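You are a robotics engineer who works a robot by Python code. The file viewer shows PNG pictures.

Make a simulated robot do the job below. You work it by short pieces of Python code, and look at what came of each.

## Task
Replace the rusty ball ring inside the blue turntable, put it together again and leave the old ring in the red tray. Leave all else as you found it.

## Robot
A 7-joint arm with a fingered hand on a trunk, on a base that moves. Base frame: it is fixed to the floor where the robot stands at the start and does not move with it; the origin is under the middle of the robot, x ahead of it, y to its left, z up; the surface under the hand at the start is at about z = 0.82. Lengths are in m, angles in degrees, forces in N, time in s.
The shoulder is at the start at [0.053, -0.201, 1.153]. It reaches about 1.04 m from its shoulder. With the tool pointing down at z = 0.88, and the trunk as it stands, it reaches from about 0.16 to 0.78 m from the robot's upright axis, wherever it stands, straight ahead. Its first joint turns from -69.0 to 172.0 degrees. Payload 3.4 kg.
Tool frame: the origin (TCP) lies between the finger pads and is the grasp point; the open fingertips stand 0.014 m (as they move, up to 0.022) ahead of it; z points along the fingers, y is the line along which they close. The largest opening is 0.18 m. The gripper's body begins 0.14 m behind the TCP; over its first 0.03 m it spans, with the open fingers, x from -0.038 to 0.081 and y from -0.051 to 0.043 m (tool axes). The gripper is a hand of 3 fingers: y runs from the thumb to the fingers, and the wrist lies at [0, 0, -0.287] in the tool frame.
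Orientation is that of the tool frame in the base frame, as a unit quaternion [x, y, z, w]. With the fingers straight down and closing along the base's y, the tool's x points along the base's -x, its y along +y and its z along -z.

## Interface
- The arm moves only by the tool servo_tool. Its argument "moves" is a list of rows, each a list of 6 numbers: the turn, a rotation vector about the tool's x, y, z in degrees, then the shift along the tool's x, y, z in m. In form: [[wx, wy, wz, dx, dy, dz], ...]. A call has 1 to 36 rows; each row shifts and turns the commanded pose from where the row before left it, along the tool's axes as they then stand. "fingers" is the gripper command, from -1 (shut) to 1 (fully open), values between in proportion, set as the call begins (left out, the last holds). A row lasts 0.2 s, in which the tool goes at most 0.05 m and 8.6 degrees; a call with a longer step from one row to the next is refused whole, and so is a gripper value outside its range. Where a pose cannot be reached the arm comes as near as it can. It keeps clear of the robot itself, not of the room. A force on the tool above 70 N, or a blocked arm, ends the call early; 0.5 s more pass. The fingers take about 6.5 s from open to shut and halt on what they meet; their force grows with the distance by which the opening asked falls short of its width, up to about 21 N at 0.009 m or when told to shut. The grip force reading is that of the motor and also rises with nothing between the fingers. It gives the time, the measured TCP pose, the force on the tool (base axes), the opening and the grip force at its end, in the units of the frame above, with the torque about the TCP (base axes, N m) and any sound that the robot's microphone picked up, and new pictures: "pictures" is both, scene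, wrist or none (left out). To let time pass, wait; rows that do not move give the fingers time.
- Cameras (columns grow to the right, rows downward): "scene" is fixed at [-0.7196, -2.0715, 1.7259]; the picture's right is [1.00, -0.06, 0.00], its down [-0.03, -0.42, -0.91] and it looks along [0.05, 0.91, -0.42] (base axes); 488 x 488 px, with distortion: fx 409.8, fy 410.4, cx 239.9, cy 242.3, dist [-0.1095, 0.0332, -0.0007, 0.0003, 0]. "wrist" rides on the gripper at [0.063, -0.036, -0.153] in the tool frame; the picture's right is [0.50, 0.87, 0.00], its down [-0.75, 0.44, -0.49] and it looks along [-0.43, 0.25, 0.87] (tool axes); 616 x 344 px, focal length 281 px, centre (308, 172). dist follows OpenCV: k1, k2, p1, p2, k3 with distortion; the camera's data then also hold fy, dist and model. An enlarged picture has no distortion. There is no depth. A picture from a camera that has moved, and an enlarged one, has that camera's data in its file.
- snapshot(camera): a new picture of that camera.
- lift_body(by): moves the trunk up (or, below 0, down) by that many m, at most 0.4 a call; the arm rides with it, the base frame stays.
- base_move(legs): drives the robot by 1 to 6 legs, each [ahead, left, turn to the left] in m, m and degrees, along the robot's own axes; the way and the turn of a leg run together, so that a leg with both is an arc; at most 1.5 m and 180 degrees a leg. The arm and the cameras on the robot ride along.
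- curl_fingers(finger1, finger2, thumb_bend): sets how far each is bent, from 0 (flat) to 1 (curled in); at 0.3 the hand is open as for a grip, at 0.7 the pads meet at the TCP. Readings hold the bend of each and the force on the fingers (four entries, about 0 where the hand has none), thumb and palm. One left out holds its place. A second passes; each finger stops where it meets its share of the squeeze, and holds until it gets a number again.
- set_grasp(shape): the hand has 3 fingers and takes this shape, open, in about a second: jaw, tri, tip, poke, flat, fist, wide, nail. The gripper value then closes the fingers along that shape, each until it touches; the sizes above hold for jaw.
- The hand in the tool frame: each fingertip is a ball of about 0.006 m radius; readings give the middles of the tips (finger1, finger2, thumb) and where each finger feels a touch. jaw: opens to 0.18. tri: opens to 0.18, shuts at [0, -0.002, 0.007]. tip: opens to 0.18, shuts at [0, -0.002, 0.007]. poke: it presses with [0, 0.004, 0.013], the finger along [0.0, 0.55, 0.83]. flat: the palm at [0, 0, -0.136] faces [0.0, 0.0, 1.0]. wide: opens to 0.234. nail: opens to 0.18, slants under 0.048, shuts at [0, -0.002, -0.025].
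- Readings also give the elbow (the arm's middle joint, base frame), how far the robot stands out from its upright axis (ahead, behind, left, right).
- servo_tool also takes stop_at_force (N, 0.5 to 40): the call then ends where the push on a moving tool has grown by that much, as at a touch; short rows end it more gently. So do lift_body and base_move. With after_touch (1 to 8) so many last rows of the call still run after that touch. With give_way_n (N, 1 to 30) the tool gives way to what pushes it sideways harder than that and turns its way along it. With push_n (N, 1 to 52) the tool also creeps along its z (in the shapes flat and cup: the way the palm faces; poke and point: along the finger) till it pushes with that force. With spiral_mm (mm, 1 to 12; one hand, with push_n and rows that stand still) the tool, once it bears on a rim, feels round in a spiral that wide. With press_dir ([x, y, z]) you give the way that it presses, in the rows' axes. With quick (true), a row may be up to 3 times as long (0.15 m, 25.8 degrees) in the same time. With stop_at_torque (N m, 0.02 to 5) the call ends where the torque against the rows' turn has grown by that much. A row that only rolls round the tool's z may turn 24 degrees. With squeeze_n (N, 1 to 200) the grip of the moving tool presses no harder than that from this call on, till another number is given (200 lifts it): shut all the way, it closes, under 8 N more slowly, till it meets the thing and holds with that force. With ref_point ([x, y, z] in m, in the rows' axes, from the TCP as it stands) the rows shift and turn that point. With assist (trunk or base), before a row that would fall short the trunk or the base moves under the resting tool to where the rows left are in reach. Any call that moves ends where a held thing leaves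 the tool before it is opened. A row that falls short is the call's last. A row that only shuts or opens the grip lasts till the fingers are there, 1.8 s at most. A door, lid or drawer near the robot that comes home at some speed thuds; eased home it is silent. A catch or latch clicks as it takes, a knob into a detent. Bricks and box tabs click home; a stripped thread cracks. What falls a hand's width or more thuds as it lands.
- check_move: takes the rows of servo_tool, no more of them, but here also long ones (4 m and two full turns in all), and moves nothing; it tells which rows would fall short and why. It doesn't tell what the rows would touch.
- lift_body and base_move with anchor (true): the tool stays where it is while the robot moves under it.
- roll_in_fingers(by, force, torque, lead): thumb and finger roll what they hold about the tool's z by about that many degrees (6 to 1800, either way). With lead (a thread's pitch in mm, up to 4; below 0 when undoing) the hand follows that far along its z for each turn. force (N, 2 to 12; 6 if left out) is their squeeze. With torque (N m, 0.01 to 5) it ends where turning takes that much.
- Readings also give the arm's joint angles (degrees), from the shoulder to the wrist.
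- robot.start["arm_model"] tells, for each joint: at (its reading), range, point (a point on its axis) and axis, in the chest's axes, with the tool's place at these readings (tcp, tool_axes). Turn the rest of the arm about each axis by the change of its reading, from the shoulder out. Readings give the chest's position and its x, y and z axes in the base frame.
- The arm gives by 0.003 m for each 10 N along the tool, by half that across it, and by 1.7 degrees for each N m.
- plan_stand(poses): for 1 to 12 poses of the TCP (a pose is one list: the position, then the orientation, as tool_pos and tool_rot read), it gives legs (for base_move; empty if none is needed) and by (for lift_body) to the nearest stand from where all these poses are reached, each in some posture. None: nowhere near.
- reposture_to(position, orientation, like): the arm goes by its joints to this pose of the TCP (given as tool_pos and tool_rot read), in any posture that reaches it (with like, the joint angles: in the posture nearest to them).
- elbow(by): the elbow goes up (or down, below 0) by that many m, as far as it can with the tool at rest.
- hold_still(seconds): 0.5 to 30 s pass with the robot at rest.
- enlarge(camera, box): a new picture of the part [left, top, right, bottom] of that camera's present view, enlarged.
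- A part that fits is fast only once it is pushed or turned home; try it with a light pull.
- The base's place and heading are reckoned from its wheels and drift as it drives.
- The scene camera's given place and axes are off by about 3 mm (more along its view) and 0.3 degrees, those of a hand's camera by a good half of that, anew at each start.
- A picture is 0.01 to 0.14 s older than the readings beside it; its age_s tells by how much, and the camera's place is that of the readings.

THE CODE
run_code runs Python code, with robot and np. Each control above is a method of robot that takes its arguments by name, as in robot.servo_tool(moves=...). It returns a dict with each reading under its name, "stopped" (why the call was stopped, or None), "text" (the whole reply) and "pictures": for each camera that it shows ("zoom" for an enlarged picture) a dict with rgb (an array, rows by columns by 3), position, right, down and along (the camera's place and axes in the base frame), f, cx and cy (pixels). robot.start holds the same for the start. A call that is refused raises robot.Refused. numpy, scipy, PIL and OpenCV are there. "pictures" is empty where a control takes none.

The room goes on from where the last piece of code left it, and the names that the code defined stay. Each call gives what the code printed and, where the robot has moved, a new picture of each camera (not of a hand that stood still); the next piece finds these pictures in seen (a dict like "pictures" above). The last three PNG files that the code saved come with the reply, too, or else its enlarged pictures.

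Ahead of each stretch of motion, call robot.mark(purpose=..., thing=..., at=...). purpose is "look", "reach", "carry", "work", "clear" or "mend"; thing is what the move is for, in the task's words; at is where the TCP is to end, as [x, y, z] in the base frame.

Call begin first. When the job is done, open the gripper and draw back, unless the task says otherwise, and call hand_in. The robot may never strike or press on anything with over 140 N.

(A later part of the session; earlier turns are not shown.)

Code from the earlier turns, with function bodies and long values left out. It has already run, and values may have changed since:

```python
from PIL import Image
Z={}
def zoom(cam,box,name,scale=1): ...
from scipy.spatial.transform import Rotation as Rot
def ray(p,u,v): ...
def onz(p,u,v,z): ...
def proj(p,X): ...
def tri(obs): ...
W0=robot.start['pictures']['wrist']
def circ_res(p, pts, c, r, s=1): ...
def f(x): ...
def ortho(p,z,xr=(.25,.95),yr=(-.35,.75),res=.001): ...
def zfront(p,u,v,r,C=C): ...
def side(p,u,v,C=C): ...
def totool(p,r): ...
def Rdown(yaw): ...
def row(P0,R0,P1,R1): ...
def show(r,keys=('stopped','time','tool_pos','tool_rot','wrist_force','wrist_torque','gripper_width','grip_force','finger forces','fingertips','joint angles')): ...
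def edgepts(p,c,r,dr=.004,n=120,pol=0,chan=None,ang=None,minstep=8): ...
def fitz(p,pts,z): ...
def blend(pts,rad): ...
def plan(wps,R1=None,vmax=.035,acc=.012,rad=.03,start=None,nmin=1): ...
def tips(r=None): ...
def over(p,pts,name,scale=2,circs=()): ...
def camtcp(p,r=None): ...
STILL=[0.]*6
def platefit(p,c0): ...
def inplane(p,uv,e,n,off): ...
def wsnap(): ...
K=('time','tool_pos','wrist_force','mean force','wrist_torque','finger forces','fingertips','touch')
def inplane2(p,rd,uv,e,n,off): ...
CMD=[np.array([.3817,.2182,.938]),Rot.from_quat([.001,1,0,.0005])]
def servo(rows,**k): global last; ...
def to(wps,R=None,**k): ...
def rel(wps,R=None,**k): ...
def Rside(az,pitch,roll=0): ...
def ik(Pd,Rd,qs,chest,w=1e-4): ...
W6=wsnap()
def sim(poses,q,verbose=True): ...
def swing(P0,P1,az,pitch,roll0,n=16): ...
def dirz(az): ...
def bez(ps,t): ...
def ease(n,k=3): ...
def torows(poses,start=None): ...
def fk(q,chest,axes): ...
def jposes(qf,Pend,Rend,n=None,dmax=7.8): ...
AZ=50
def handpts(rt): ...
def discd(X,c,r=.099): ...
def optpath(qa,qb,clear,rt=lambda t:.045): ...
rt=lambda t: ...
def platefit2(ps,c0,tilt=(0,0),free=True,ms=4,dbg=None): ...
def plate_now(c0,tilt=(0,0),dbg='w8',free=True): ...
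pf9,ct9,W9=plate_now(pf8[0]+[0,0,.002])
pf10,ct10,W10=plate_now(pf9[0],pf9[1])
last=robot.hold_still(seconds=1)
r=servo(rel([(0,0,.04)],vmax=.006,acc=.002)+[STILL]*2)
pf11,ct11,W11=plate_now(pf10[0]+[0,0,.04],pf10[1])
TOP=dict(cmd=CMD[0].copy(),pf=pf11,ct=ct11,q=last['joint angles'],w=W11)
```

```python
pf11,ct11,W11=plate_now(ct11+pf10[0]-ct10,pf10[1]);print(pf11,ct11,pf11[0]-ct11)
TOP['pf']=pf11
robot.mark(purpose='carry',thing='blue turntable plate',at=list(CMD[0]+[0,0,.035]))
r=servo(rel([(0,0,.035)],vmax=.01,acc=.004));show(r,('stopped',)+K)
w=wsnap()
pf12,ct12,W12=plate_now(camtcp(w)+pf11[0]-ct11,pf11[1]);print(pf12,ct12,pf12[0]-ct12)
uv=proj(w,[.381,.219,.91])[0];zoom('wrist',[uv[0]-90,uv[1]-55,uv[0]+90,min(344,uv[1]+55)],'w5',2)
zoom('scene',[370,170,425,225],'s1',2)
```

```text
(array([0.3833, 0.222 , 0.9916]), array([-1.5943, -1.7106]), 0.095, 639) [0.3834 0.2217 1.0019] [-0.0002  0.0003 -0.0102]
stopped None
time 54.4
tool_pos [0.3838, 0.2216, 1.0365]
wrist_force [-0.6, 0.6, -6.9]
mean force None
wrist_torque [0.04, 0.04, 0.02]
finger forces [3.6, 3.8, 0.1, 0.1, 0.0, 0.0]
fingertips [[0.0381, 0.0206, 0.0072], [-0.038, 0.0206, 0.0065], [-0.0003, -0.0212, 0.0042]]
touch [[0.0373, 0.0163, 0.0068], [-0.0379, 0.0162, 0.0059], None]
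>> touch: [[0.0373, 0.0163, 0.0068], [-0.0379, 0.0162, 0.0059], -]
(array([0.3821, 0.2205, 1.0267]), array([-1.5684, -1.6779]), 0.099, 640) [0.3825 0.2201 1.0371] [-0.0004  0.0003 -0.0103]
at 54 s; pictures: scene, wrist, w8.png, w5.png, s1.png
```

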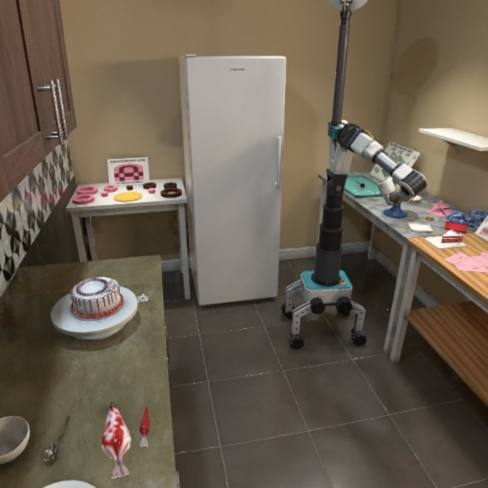

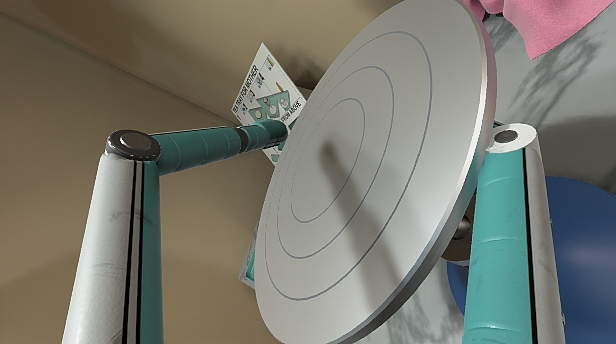

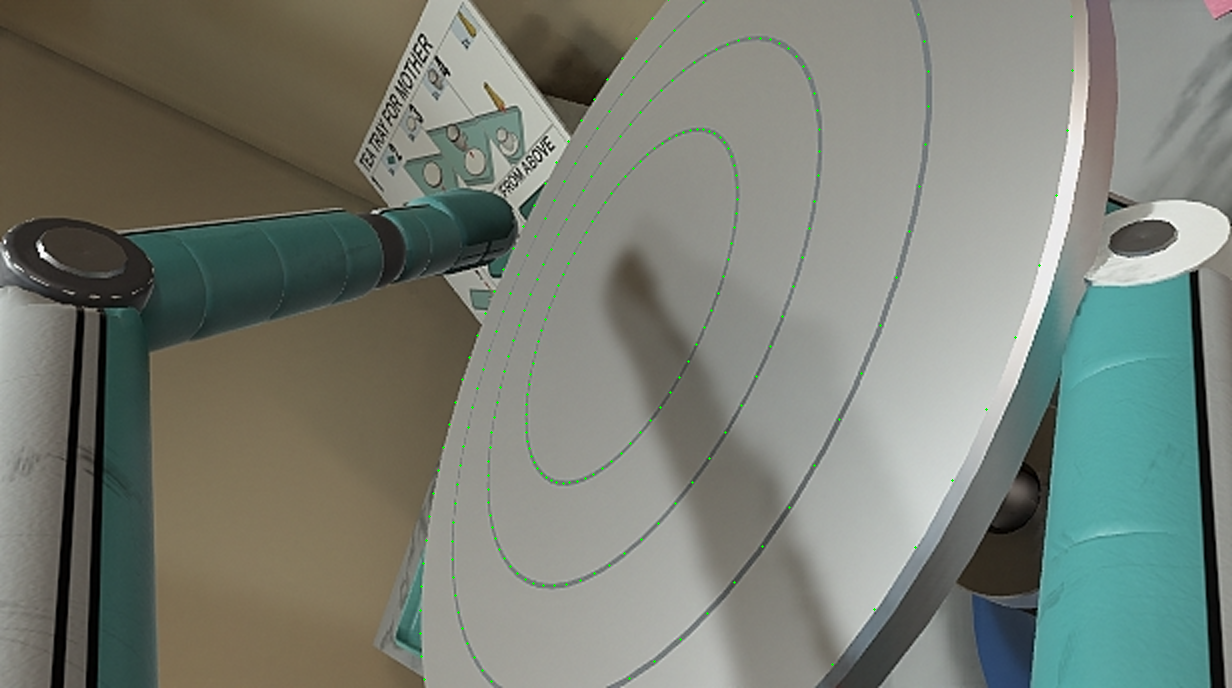

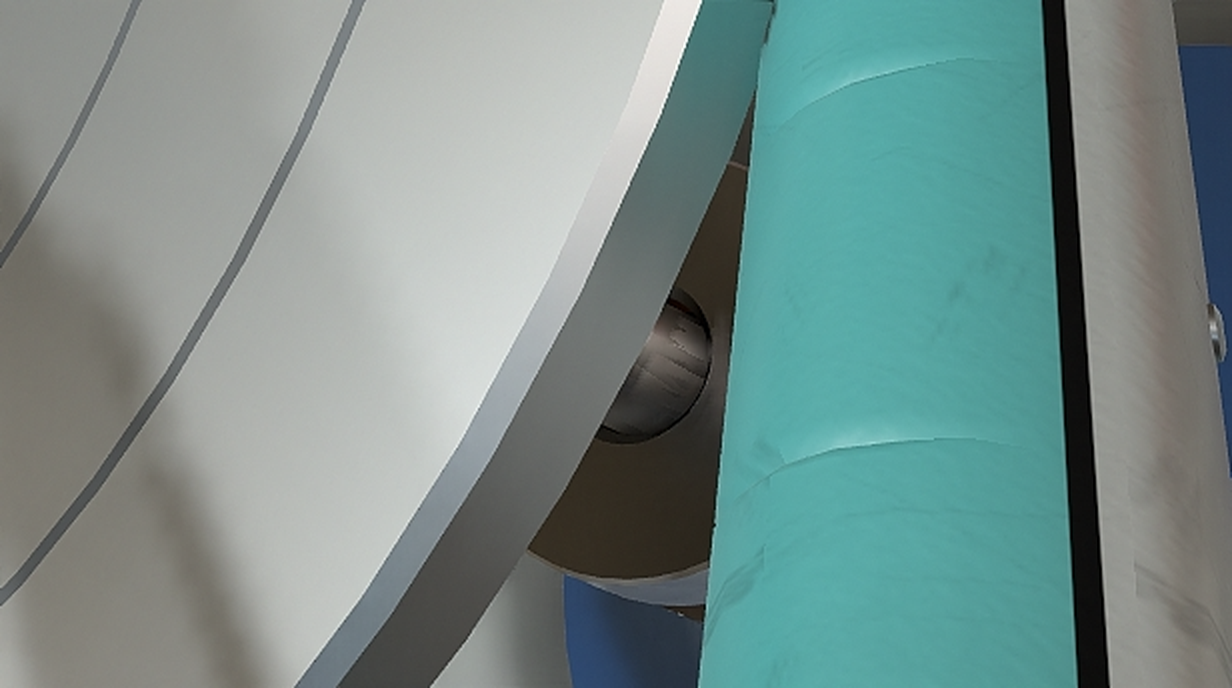

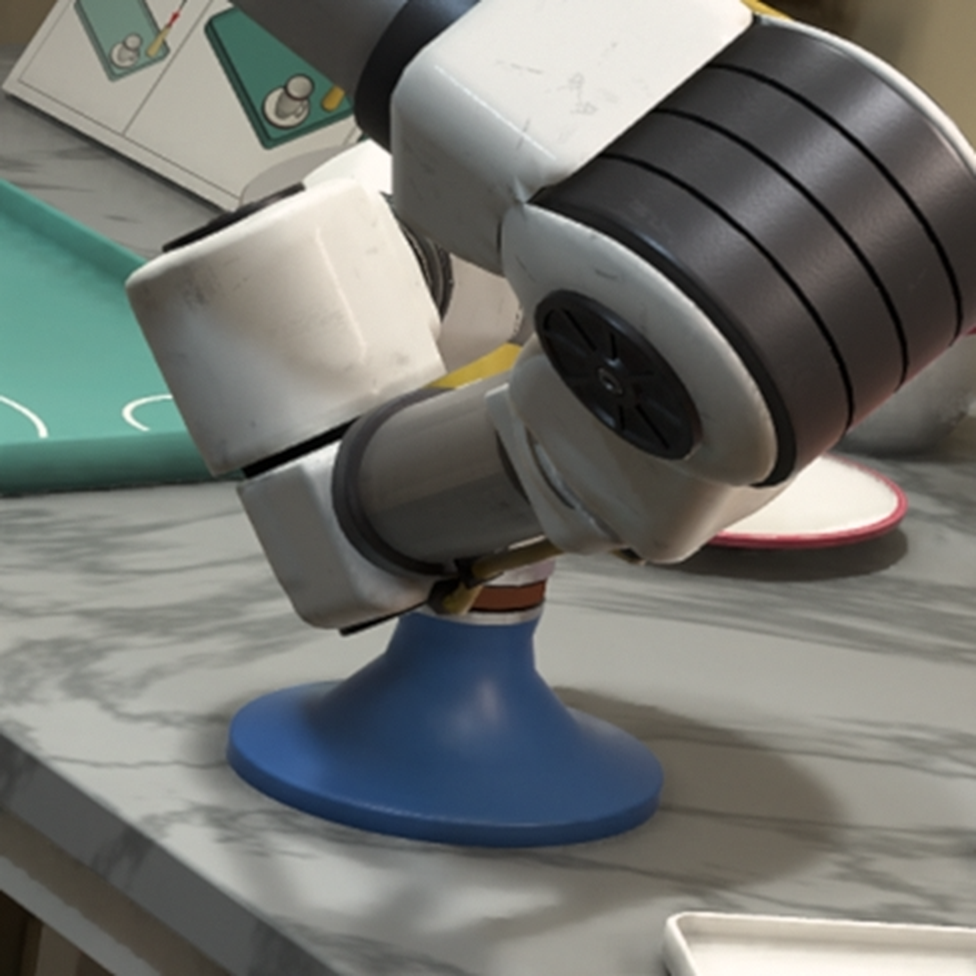

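```python
AZP=45;RP=Rside(AZP,5);PKT=np.array([.33,.07,.878])
rows=to([(.335,.075,1.025),PKT],RP,vmax=.022,acc=.005,rad=.08);print(len(rows),robot.check_move(moves=rows)['text'])
robot.mark(purpose='carry',thing='blue turntable plate',at=[.33,.07,.862])
r=servo(rows);show(r,('stopped','joint angles')+K)
w=wsnap();Rz=Rot.from_euler('z',AZP-AZ,degrees=True)
pf13,ct13,W13=plate_now(camtcp(w)+Rz.apply(pf12[0]-ct12),pf12[1]);print(pf13,ct13,pf13[0]-ct13)
zoom('scene',[350,170,430,250],'s1',2)
```

```text
17 every row is in reach
fingertips at the last pose, as now bent (base frame): [[0.36, 0.047, 0.858], [0.306, 0.1, 0.857], [0.334, 0.075, 0.9]]
stopped None
joint angles [47.2, 64.1, -121.7, 104.9, -107.1, -55.5, -24.9]
time 58.2
tool_pos [0.3299, 0.0701, 0.8787]
wrist_force [-0.9, -0.7, -8.2]
mean force None
wrist_torque [-0.01, 0.01, -0.01]
finger forces [3.7, 3.7, 0.0, 0.1, 0.0, 0.0]
fingertips [[0.0381, 0.0206, 0.0072], [-0.038, 0.0206, 0.0065], [-0.0003, -0.0212, 0.0042]]
touch [[0.0379, 0.016, 0.0056], [-0.038, 0.0159, 0.0064], None]
>> touch: [[0.0379, 0.016, 0.0056], [-0.038, 0.0159, 0.0064], -]
(array([0.3273, 0.0701, 0.8686]), array([-1.5784, -1.689 ]), 0.098, 638) [0.3273 0.07   0.879 ] [-0.      0.0002 -0.0104]
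at 58 s; pictures: scene, wrist, w8.png, s1.png
```

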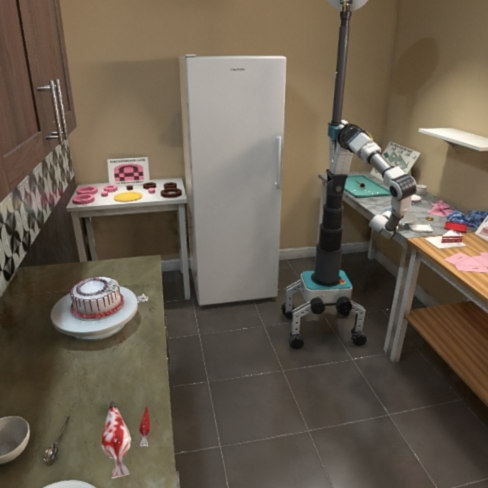

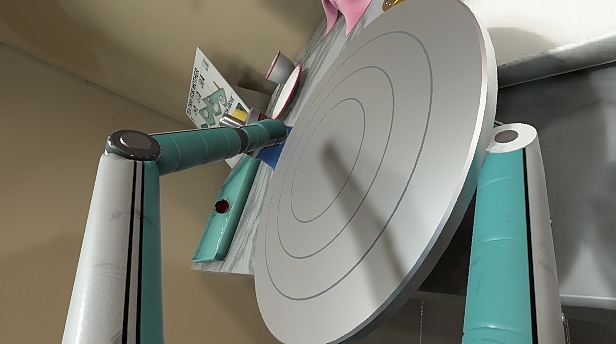

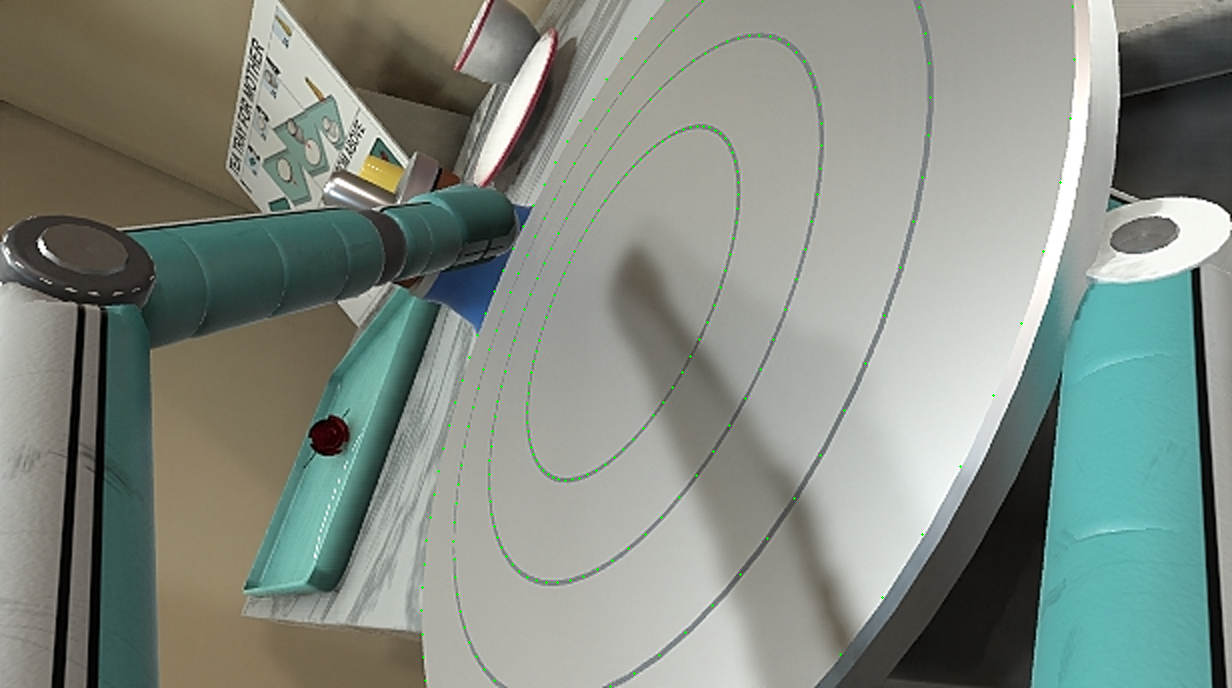

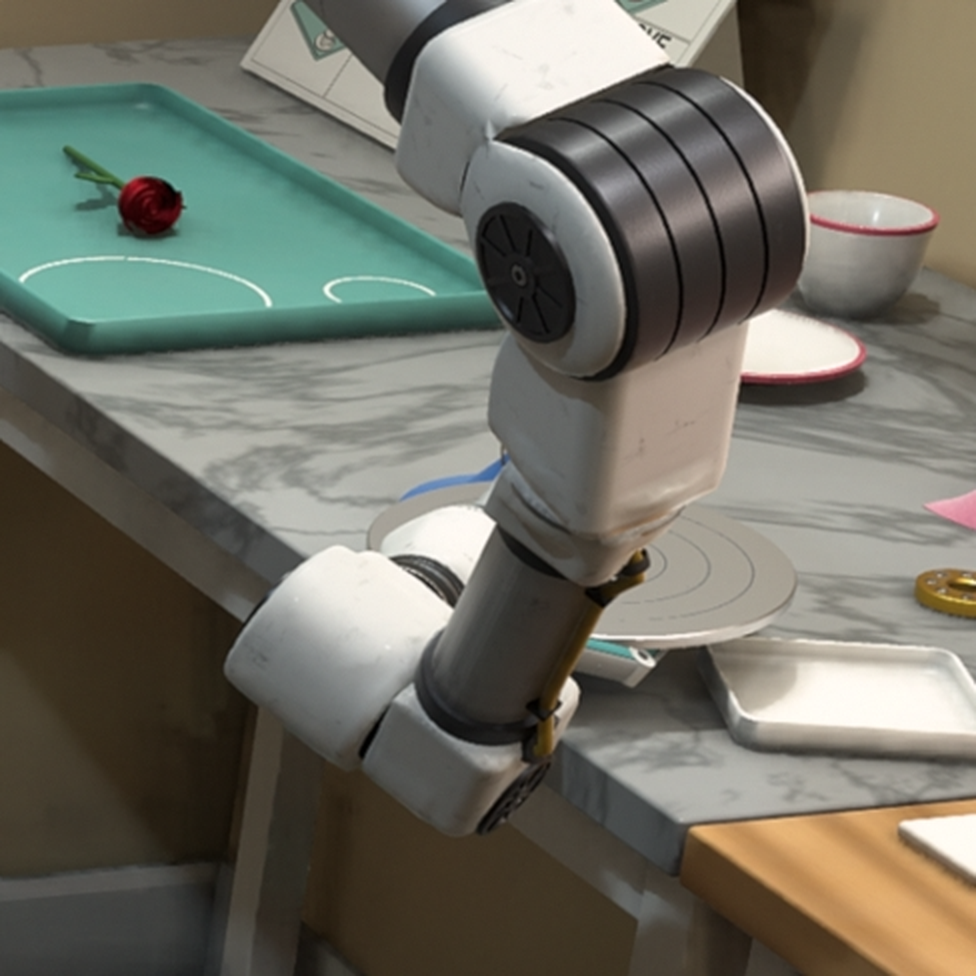

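```python
r=servo(rel([(0,0,-.0165)],vmax=.003,acc=.003)+[STILL]*2,stop_at_force=12);show(r,('stopped',)+K)
w=wsnap()
pf14,ct14,W14=plate_now(np.r_[(camtcp(w)+pf13[0]-ct13)[:2]+.001,camtcp(w)[2]-.008],(0,0));print(pf14,ct14,pf14[0]-ct14,CMD[0])
zoom('scene',[385,205,425,245],'s1',2)
zoom('wrist',[200,95,300,165],'w5',2)
```

```text
stopped None
time 60.2
tool_pos [0.3287, 0.0705, 0.8628]
wrist_force [-0.6, -0.4, -4.6]
mean force [0.08, 0.06, -4.89]
wrist_torque [-0.02, -0.01, -0.02]
finger forces [2.4, 2.4, 0.0, 0.0, 0.0, 0.0]
fingertips [[0.0376, 0.0187, 0.0063], [-0.0376, 0.0196, 0.0061], [-0.0003, -0.0212, 0.0042]]
touch [[0.0384, 0.0148, 0.0074], [-0.0384, 0.0152, 0.0057], None]
>> touch: [[0.0384, 0.0148, 0.0074], [-0.0384, 0.0152, 0.0057], -]
(array([0.3286, 0.0709, 0.8547]), array([0.1476, 0.0742]), 0.091, 633) [0.3282 0.0707 0.8636] [ 0.0004  0.0002 -0.0089] [0.33   0.07   0.8615]
at 60 s; pictures: scene, wrist, w8.png, s1.png, w5.png
```

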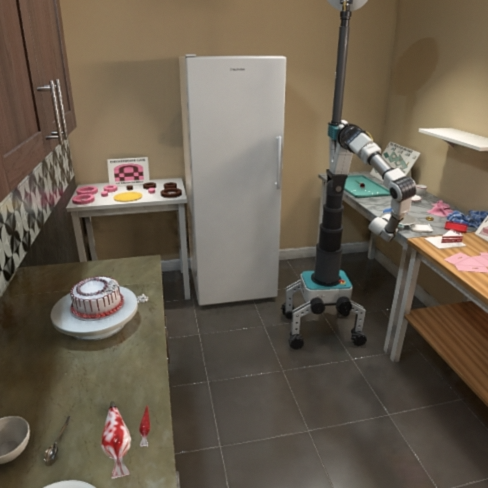

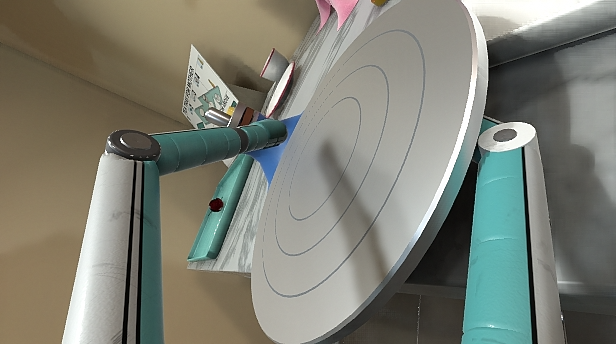

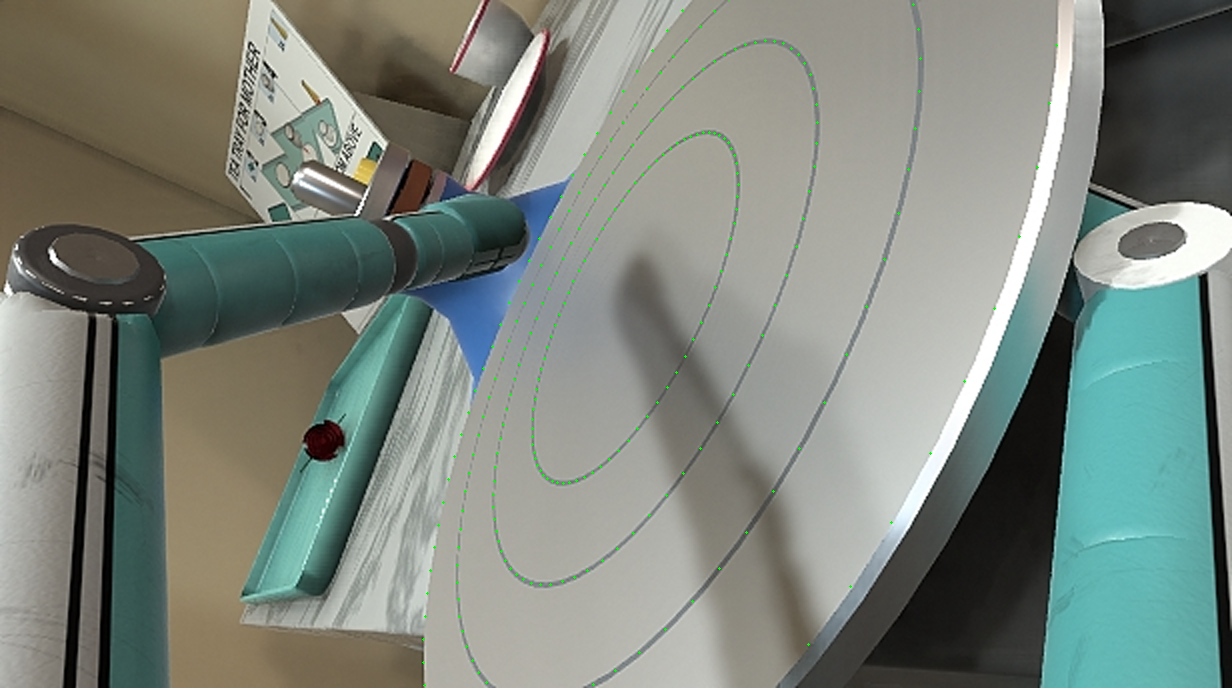

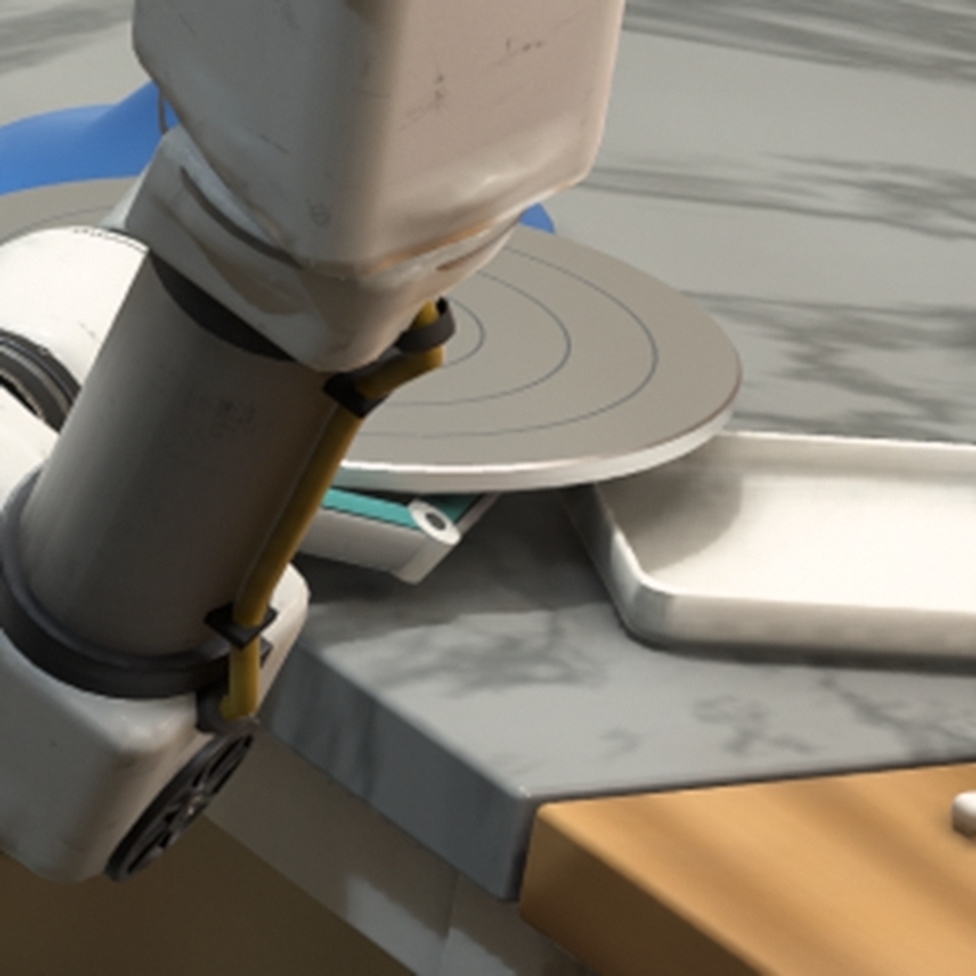

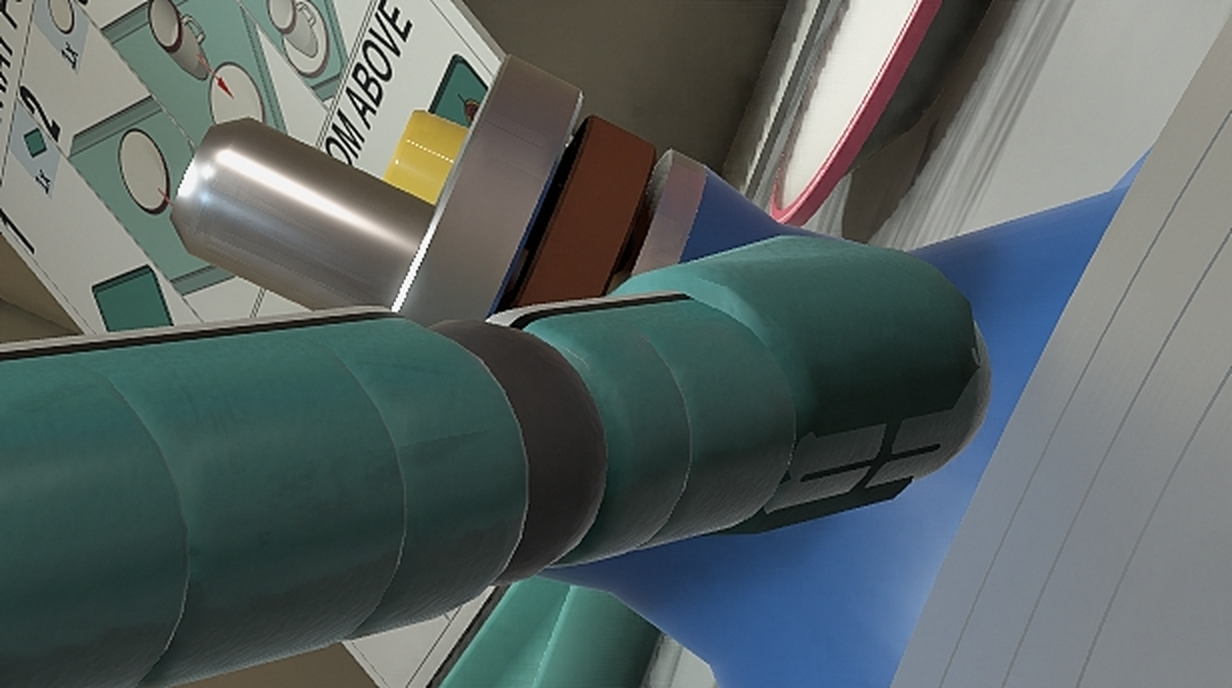

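```python
p=Z['w5'];c=np.array([.381,.2185])
for n,(u,v) in dict(sp_top1=(214,126),sp_top2=(170,213),sp_c1=(250,118),sp_c2=(186,252),w_top=(508,55),w_bot=(582,92),r_top=(591,115),r_bot=(657,149),s_top=(672,149),s_bot=(707,167)).items():print(n,side(p,u/2,v/2,c))
robot.mark(purpose='clear',thing='blue turntable plate',at=[.24,-.02,.86])
r=servo(rel([(0,0,-.0025)],vmax=.003,acc=.003)+[STILL]*2,stop_at_force=9);show(r,('stopped',)+K)
w=wsnap()
pf14,ct14,W14=plate_now(pf14[0],(0,0));print(pf14,ct14,pf14[0]-ct14,CMD[0])
```

```text
sp_top1 (np.float64(0.004806893267613202), np.float64(0.9331799467600084))
sp_top2 (np.float64(-0.0055855494011633755), np.float64(0.93363464326685))
sp_c1 (np.float64(0.00722656518176432), np.float64(0.9302456125281772))
sp_c2 (np.float64(-0.008660344392472132), np.float64(0.9306004780340065))
w_top (np.float64(0.025468482708660357), np.float64(0.909017570417845))
w_bot (np.float64(0.02547376105579289), np.float64(0.9004122210445614))
r_top (np.float64(0.023669232629737757), np.float64(0.8985359678786462))
r_bot (np.float64(0.023560233618359308), np.float64(0.8906379744642359))
s_top (np.float64(0.02429799537720056), np.float64(0.8891779814019098))
s_bot (np.float64(0.02424572399740247), np.float64(0.8849246326573693))
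stopped None
time 61.6
tool_pos [0.3293, 0.069, 0.8597]
wrist_force [0.2, 0.3, -2.8]
mean force [0.28, 0.8, -3.09]
wrist_torque [-0.05, -0.01, -0.01]
finger forces [1.6, 1.6, 0.0, 0.0, 0.1, 0.1]
fingertips [[0.0381, 0.018, 0.0068], [-0.0379, 0.0182, 0.0068], [-0.0002, -0.0063, 0.0038]]
touch [[0.0377, 0.0136, 0.0069], [-0.0382, 0.0129, 0.0059], None]
>> touch: [[0.0377, 0.0136, 0.0069], [-0.0382, 0.0129, 0.0059], -]
(array([0.3283, 0.0706, 0.8552]), array([0.0806, 0.0938]), 0.095, 595) [0.3283 0.0696 0.8621] [ 0.      0.0011 -0.0069] [0.33  0.07  0.859]
at 62 s; pictures: scene, wrist, w8.png
```

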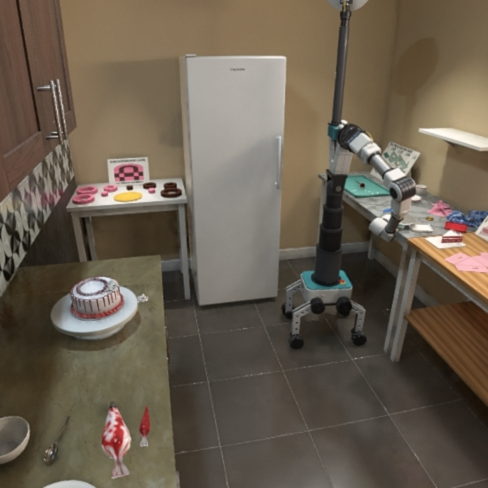

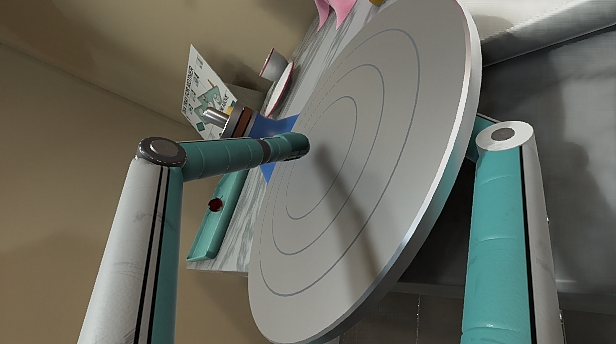

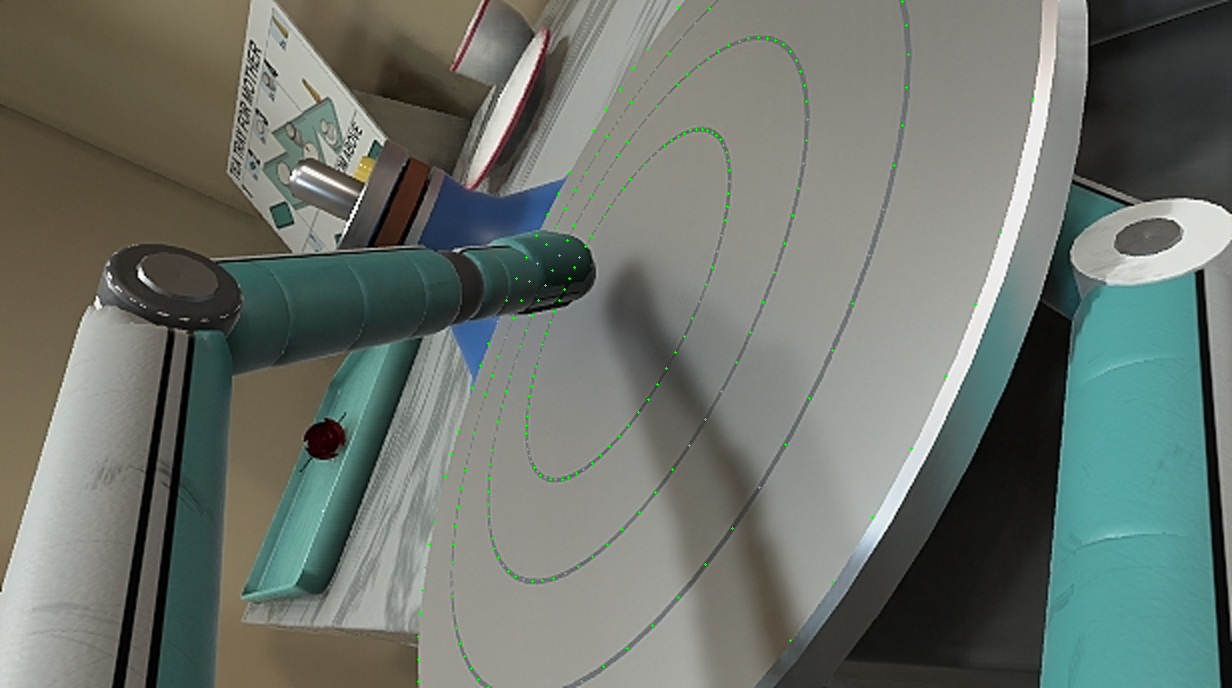

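```python
zoom('wrist',[195,90,305,170],'w_stack',2)
r=servo([STILL]*3,fingers=-.37);show(r,('stopped','shape','gripper_width')+K)
```

```text
stopped None
shape wide
gripper_width 0.0783
time 64.5
tool_pos [0.3293, 0.0693, 0.8603]
wrist_force [0.6, 0.5, 0.5]
mean force [-0.04, 0.01, -0.17]
wrist_torque [0.05, 0.02, 0.0]
finger forces [0.0, 0.3, 0.1, 0.0, 0.0, 0.0]
fingertips [[0.0379, 0.0217, 0.0068], [-0.0454, 0.0263, 0.0072], [0.0001, -0.0432, 0.0073]]
touch None
at 65 s; pictures: scene, wrist, w_stack.png
```

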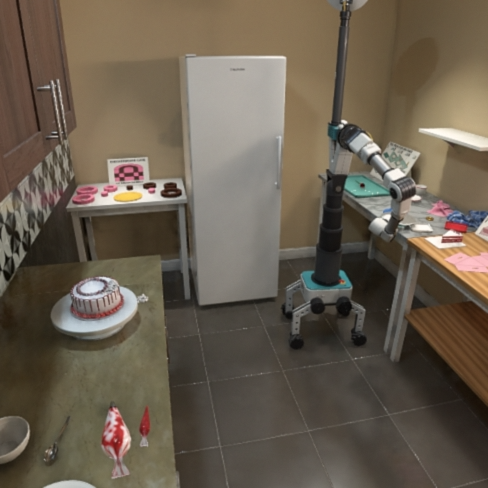

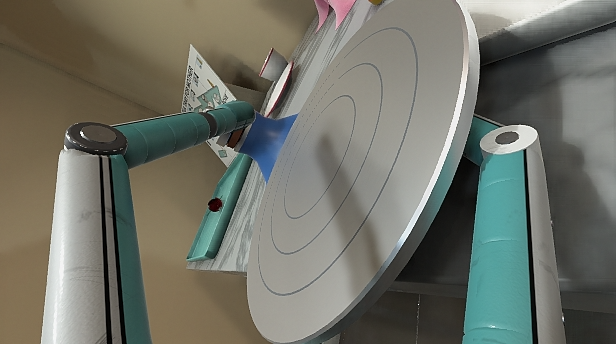

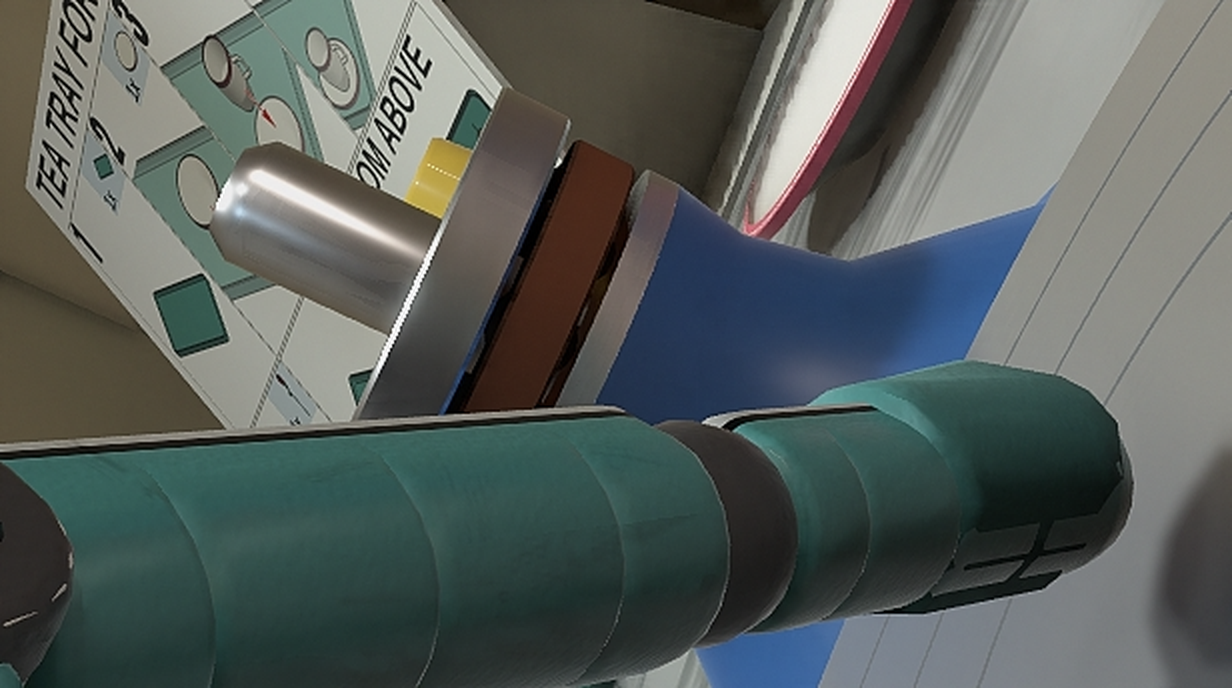

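```python
pf15,ct15,W15=plate_now(pf14[0],(0,0),dbg=None);print(pf15,ct15,pf15[0]-ct15)
PARK=dict(cmd=CMD[0].copy(),pf=pf15,ct=ct15,q=last['joint angles'])
ch=np.array(last['chest position']);cax=last['chest axes']
# red tray corners
for a,b in[((265,82),(90,95)),((298,139),(144,150)),((237,168),(85,181))]:print(tri([(W0,*a),(W6,*b)]))
print(onz(W0,204,116,.842))
Pout=CMD[0]-.125*dirz(AZP)+[0,0,.0015]
qo=sim([(Pout,RP)],np.array(last['joint angles']))
for nm,qs,R in[('flip',[80,25,-80,100,-86,95,-40],Rside(45,90)),('orig',[80,25,-80,120,90,-90,-40],Rdown(50))]:
    print(nm);sim([(np.array(P),R) for P in[(.382,.22,.97),(.382,.22,.90),(.515,.225,.832),(.635,-.02,.835),(.556,.115,.832)]],np.array(qs,float))
```

```text
(array([0.3284, 0.0699, 0.8544]), array([0.0902, 0.051 ]), 0.098, 634) [0.3288 0.0687 0.8603] [-0.0004  0.0012 -0.0059]
(array([ 0.5676, -0.0412,  0.8385]), [0.0005734567414765345, 0.0005734567414764416])
(array([0.6249, 0.0454, 0.8291]), [0.0015410466821505905, 0.0015410466821505658])
(array([ 0.7168, -0.0202,  0.847 ]), [5.23932255067615e-05, 5.239322550651955e-05])
[ 0.6604 -0.1001  0.842 ]
[ 0.242 -0.018  0.86 ] [  43.   72. -127.   99. -119.  -67.  -17.] err 0.0000 elb [ 0.07 -0.38  1.2 ] wr [ 0.04 -0.22  0.89]
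flip
[0.382 0.22  0.97 ] [  75.   21.  -82.  101. -104.   95.   33.] err 0.0001 elb [ 0.34 -0.13  1.23] wr [0.38 0.22 1.26]
[0.382 0.22  0.9  ] [  70.   21.  -85.   98. -109.   90.   31.] err 0.0000 elb [ 0.33 -0.13  1.2 ] wr [0.38 0.22 1.19]
[0.515 0.225 0.832] [  68.   13.  -85.   67. -110.   82.    9.] err 0.0001 elb [ 0.34 -0.08  1.18] wr [0.51 0.23 1.12]
[ 0.635 -0.02   0.835] [  70.   27.  -80.   47. -104.   78.  -25.] err 0.0001 elb [ 0.32 -0.17  1.2 ] wr [ 0.63 -0.02  1.12]
[0.556 0.115 0.832] [  68.   23.  -82.   66. -108.   80.   -2.] err 0.0000 elb [ 0.32 -0.15  1.19] wr [0.56 0.12 1.12]
orig
[0.382 0.22  0.97 ] [ 78.  23. -90. 123.  78. -92. -41.] err 0.0000 elb [ 0.34 -0.15  1.25] wr [0.38 0.22 1.26]
[0.382 0.22  0.9  ] [ 73.  23. -95. 119.  70. -88. -42.] err 0.0000 elb [ 0.33 -0.14  1.21] wr [0.38 0.22 1.19]
[0.515 0.225 0.832] [ 71.  15. -96.  89.  71. -79. -63.] err 0.0000 elb [ 0.34 -0.09  1.2 ] wr [0.51 0.22 1.12]
[ 0.635 -0.02   0.835] [ 73.  29. -92.  71.  79. -75. -97.] err 0.0001 elb [ 0.32 -0.18  1.22] wr [ 0.63 -0.02  1.12]
[0.556 0.115 0.832] [ 71.  25. -94.  88.  73. -78. -74.] err 0.0000 elb [ 0.32 -0.16  1.2 ] wr [0.56 0.11 1.12]
at 65 s; pictures: w8.png
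```

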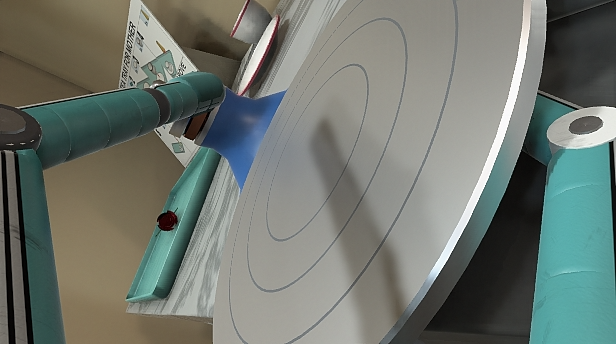

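```python
RT=Rdown(60);AXY=np.array([.382,.219]);Phov=np.r_[AXY,.955]
PKC=np.array([.329,.071,.852])
def clear(X):
    a=discd(X,PKC)-.02
    d=np.hypot(X[...,0]-AXY[0],X[...,1]-AXY[1]);b=np.hypot(np.maximum(0,d-.01),np.maximum(0,X[...,2]-.935))-.03
    return np.minimum(a,b)
qb,e=ik(Phov+[0,0,.04],RT,np.array([78,23,-90,123,78,-92,-50.]),ch,w=3e-3)
qa=sim([(Pout+[0,0,.05]-.01*dirz(AZP),RP)],qo)
qf=optpath(qa,qb,lambda X:clear(X)-.015)
for t in np.linspace(0,1,9):
    P,R,J=fk(qf(t),ch,cax);print('  ',qf(t).round(0),P.round(3),R[:,2].round(2),J[3].round(2),J[5].round(2),clear(P+handpts(.05)@R.T).min().round(3))
rows1=to([CMD[0]-.01*dirz(AZP)+[0,0,.0012],Pout-.015*dirz(AZP),Pout+[0,0,.05]-.01*dirz(AZP)],RP,vmax=.025,acc=.01,rad=[.004,.02])
save=list(CMD);CMD[:]=[Pout+[0,0,.05]-.01*dirz(AZP),RP]
poses=jposes(qf,Phov+[0,0,.04],RT);SW=[tuple(CMD)]+poses;rows2=torows(poses+[(Phov+[0,0,.025],RT),(Phov+[0,0,.008],RT),(Phov,RT)]);CMD[:]=save
print(len(rows1),len(rows2))
print(robot.check_move(moves=torows([SW[0]])+rows2)['text'])
```

```text
[ 0.235 -0.025  0.911] [  47.   81. -127.  108. -123.  -63.  -15.] err 0.0000 elb [ 0.03 -0.4   1.25] wr [ 0.03 -0.23  0.94]
   [  47.   81. -127.  108. -123.  -63.  -15.] [ 0.235 -0.025  0.91 ] [ 0.7   0.7  -0.09] [ 0.03 -0.4   1.25] [ 0.03 -0.23  0.94] 0.028
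   [  48.   74. -132.  119.  -95.  -63.  -35.] [0.279 0.012 0.914] [ 0.84  0.51 -0.19] [ 0.06 -0.39  1.22] [ 0.04 -0.13  0.97] 0.012
   [  49.   65. -130.  127.  -70.  -70.  -47.] [0.334 0.039 0.918] [ 0.89  0.33 -0.3 ] [ 0.11 -0.36  1.19] [ 0.08 -0.06  1.  ] 0.012
   [  50.   56. -124.  132.  -46.  -80.  -53.] [0.385 0.062 0.921] [ 0.89  0.17 -0.42] [ 0.15 -0.33  1.15] [0.13 0.01 1.04] 0.012
   [  51.   46. -114.  135.  -22.  -91.  -56.] [0.42  0.088 0.927] [ 0.83  0.04 -0.56] [ 0.2  -0.28  1.13] [0.18 0.08 1.09] 0.018
   [  55.   37. -103.  136.    1. -100.  -55.] [0.438 0.12  0.939] [ 0.71 -0.04 -0.7 ] [ 0.24 -0.23  1.13] [0.23 0.13 1.14] 0.012
   [  60.   30.  -94.  134.   26. -106.  -53.] [0.439 0.156 0.955] [ 0.55 -0.07 -0.83] [ 0.29 -0.19  1.15] [0.28 0.18 1.19] 0.02
   [  69.   25.  -88.  130.   52. -104.  -51.] [0.422 0.19  0.972] [ 0.32 -0.06 -0.95] [ 0.32 -0.16  1.19] [0.33 0.21 1.24] 0.015
   [ 80.  23. -88. 124.  82. -94. -50.] [0.382 0.219 0.995] [ 0.  0. -1.] [ 0.34 -0.15  1.26] [0.38 0.22 1.28] 0.034
10 22
every row is in reach
fingertips at the last pose, as now bent (base frame): [[0.343, 0.197, 0.948], [0.382, 0.272, 0.948], [0.419, 0.197, 0.949]]
at 65 s; pictures: scene, wrist
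```

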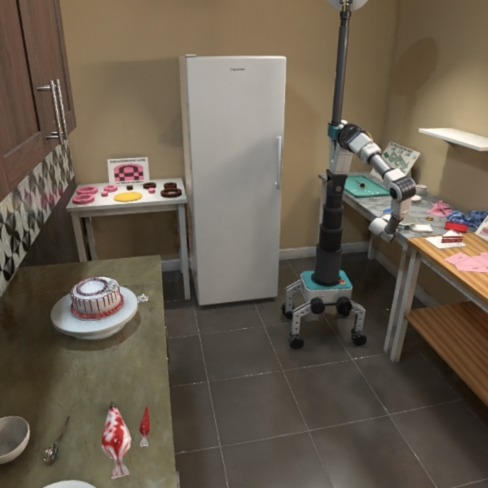

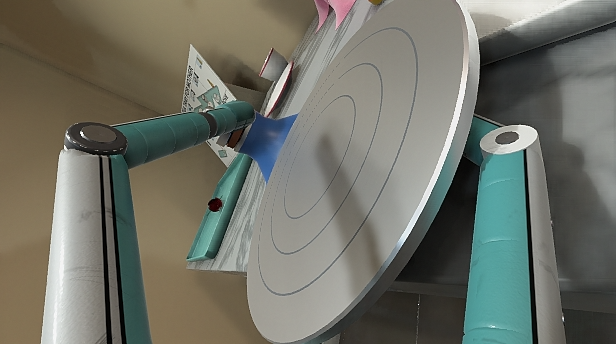

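```python
robot.mark(purpose='clear',thing='blue turntable plate',at=list(SW[0][0]))
r=servo(rows1,pictures='wrist');show(r,('stopped','tool_pos','finger forces','fingertips'));Image.fromarray(r['pictures']['wrist']['rgb']).save('w_out.png');Wout=r['pictures']['wrist']
if not r['stopped']:
    n=len(SW)-1
    SW=[(P+[0,0,.018*np.sin(np.pi*i/n)],R) for i,(P,R) in enumerate(SW)]
    robot.mark(purpose='reach',thing='washer on the rusty ball ring',at=[.382,.219,.912])
    r=servo(torows(SW[1:]+[(Phov+[0,0,.025],RT),(Phov+[0,0,.008],RT),(Phov,RT)]),fingers=-.42,squeeze_n=12);show(r)
    W16=wsnap();uv=proj(W16,[.382,.219,.915])[0];zoom('wrist',[uv[0]-75,uv[1]-42,uv[0]+75,uv[1]+42],'w5',2)
    zoom('scene',[376,178,420,222],'s1',2)
```

```text
stopped None
tool_pos [0.2333, -0.025, 0.9137]
finger forces [0.1, 0.1, 0.0, 0.0, 0.0, 0.1]
fingertips [[0.0379, 0.0217, 0.0068], [-0.0379, 0.0218, 0.0078], [0.0001, -0.0432, 0.0073]]
stopped None
time 72.4
tool_pos [0.382, 0.2196, 0.9546]
tool_rot [-0.5, 0.866, -0.003, -0.001]
wrist_force [0.4, -0.1, 0.5]
wrist_torque [-0.01, 0.01, 0.0]
gripper_width 0.0672
grip_force 0.1
finger forces [0.0, 0.1, 0.1, 0.0, 0.1, 0.0]
fingertips [[0.0354, 0.0194, 0.0071], [-0.035, 0.0204, 0.0067], [-0.0009, -0.0407, 0.0073]]
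joint angles [70.0, 22.3, -84.2, 122.9, 72.7, -98.9, -51.7]
at 72 s; pictures: scene, wrist, w_out.png, w5.png, s1.png
```

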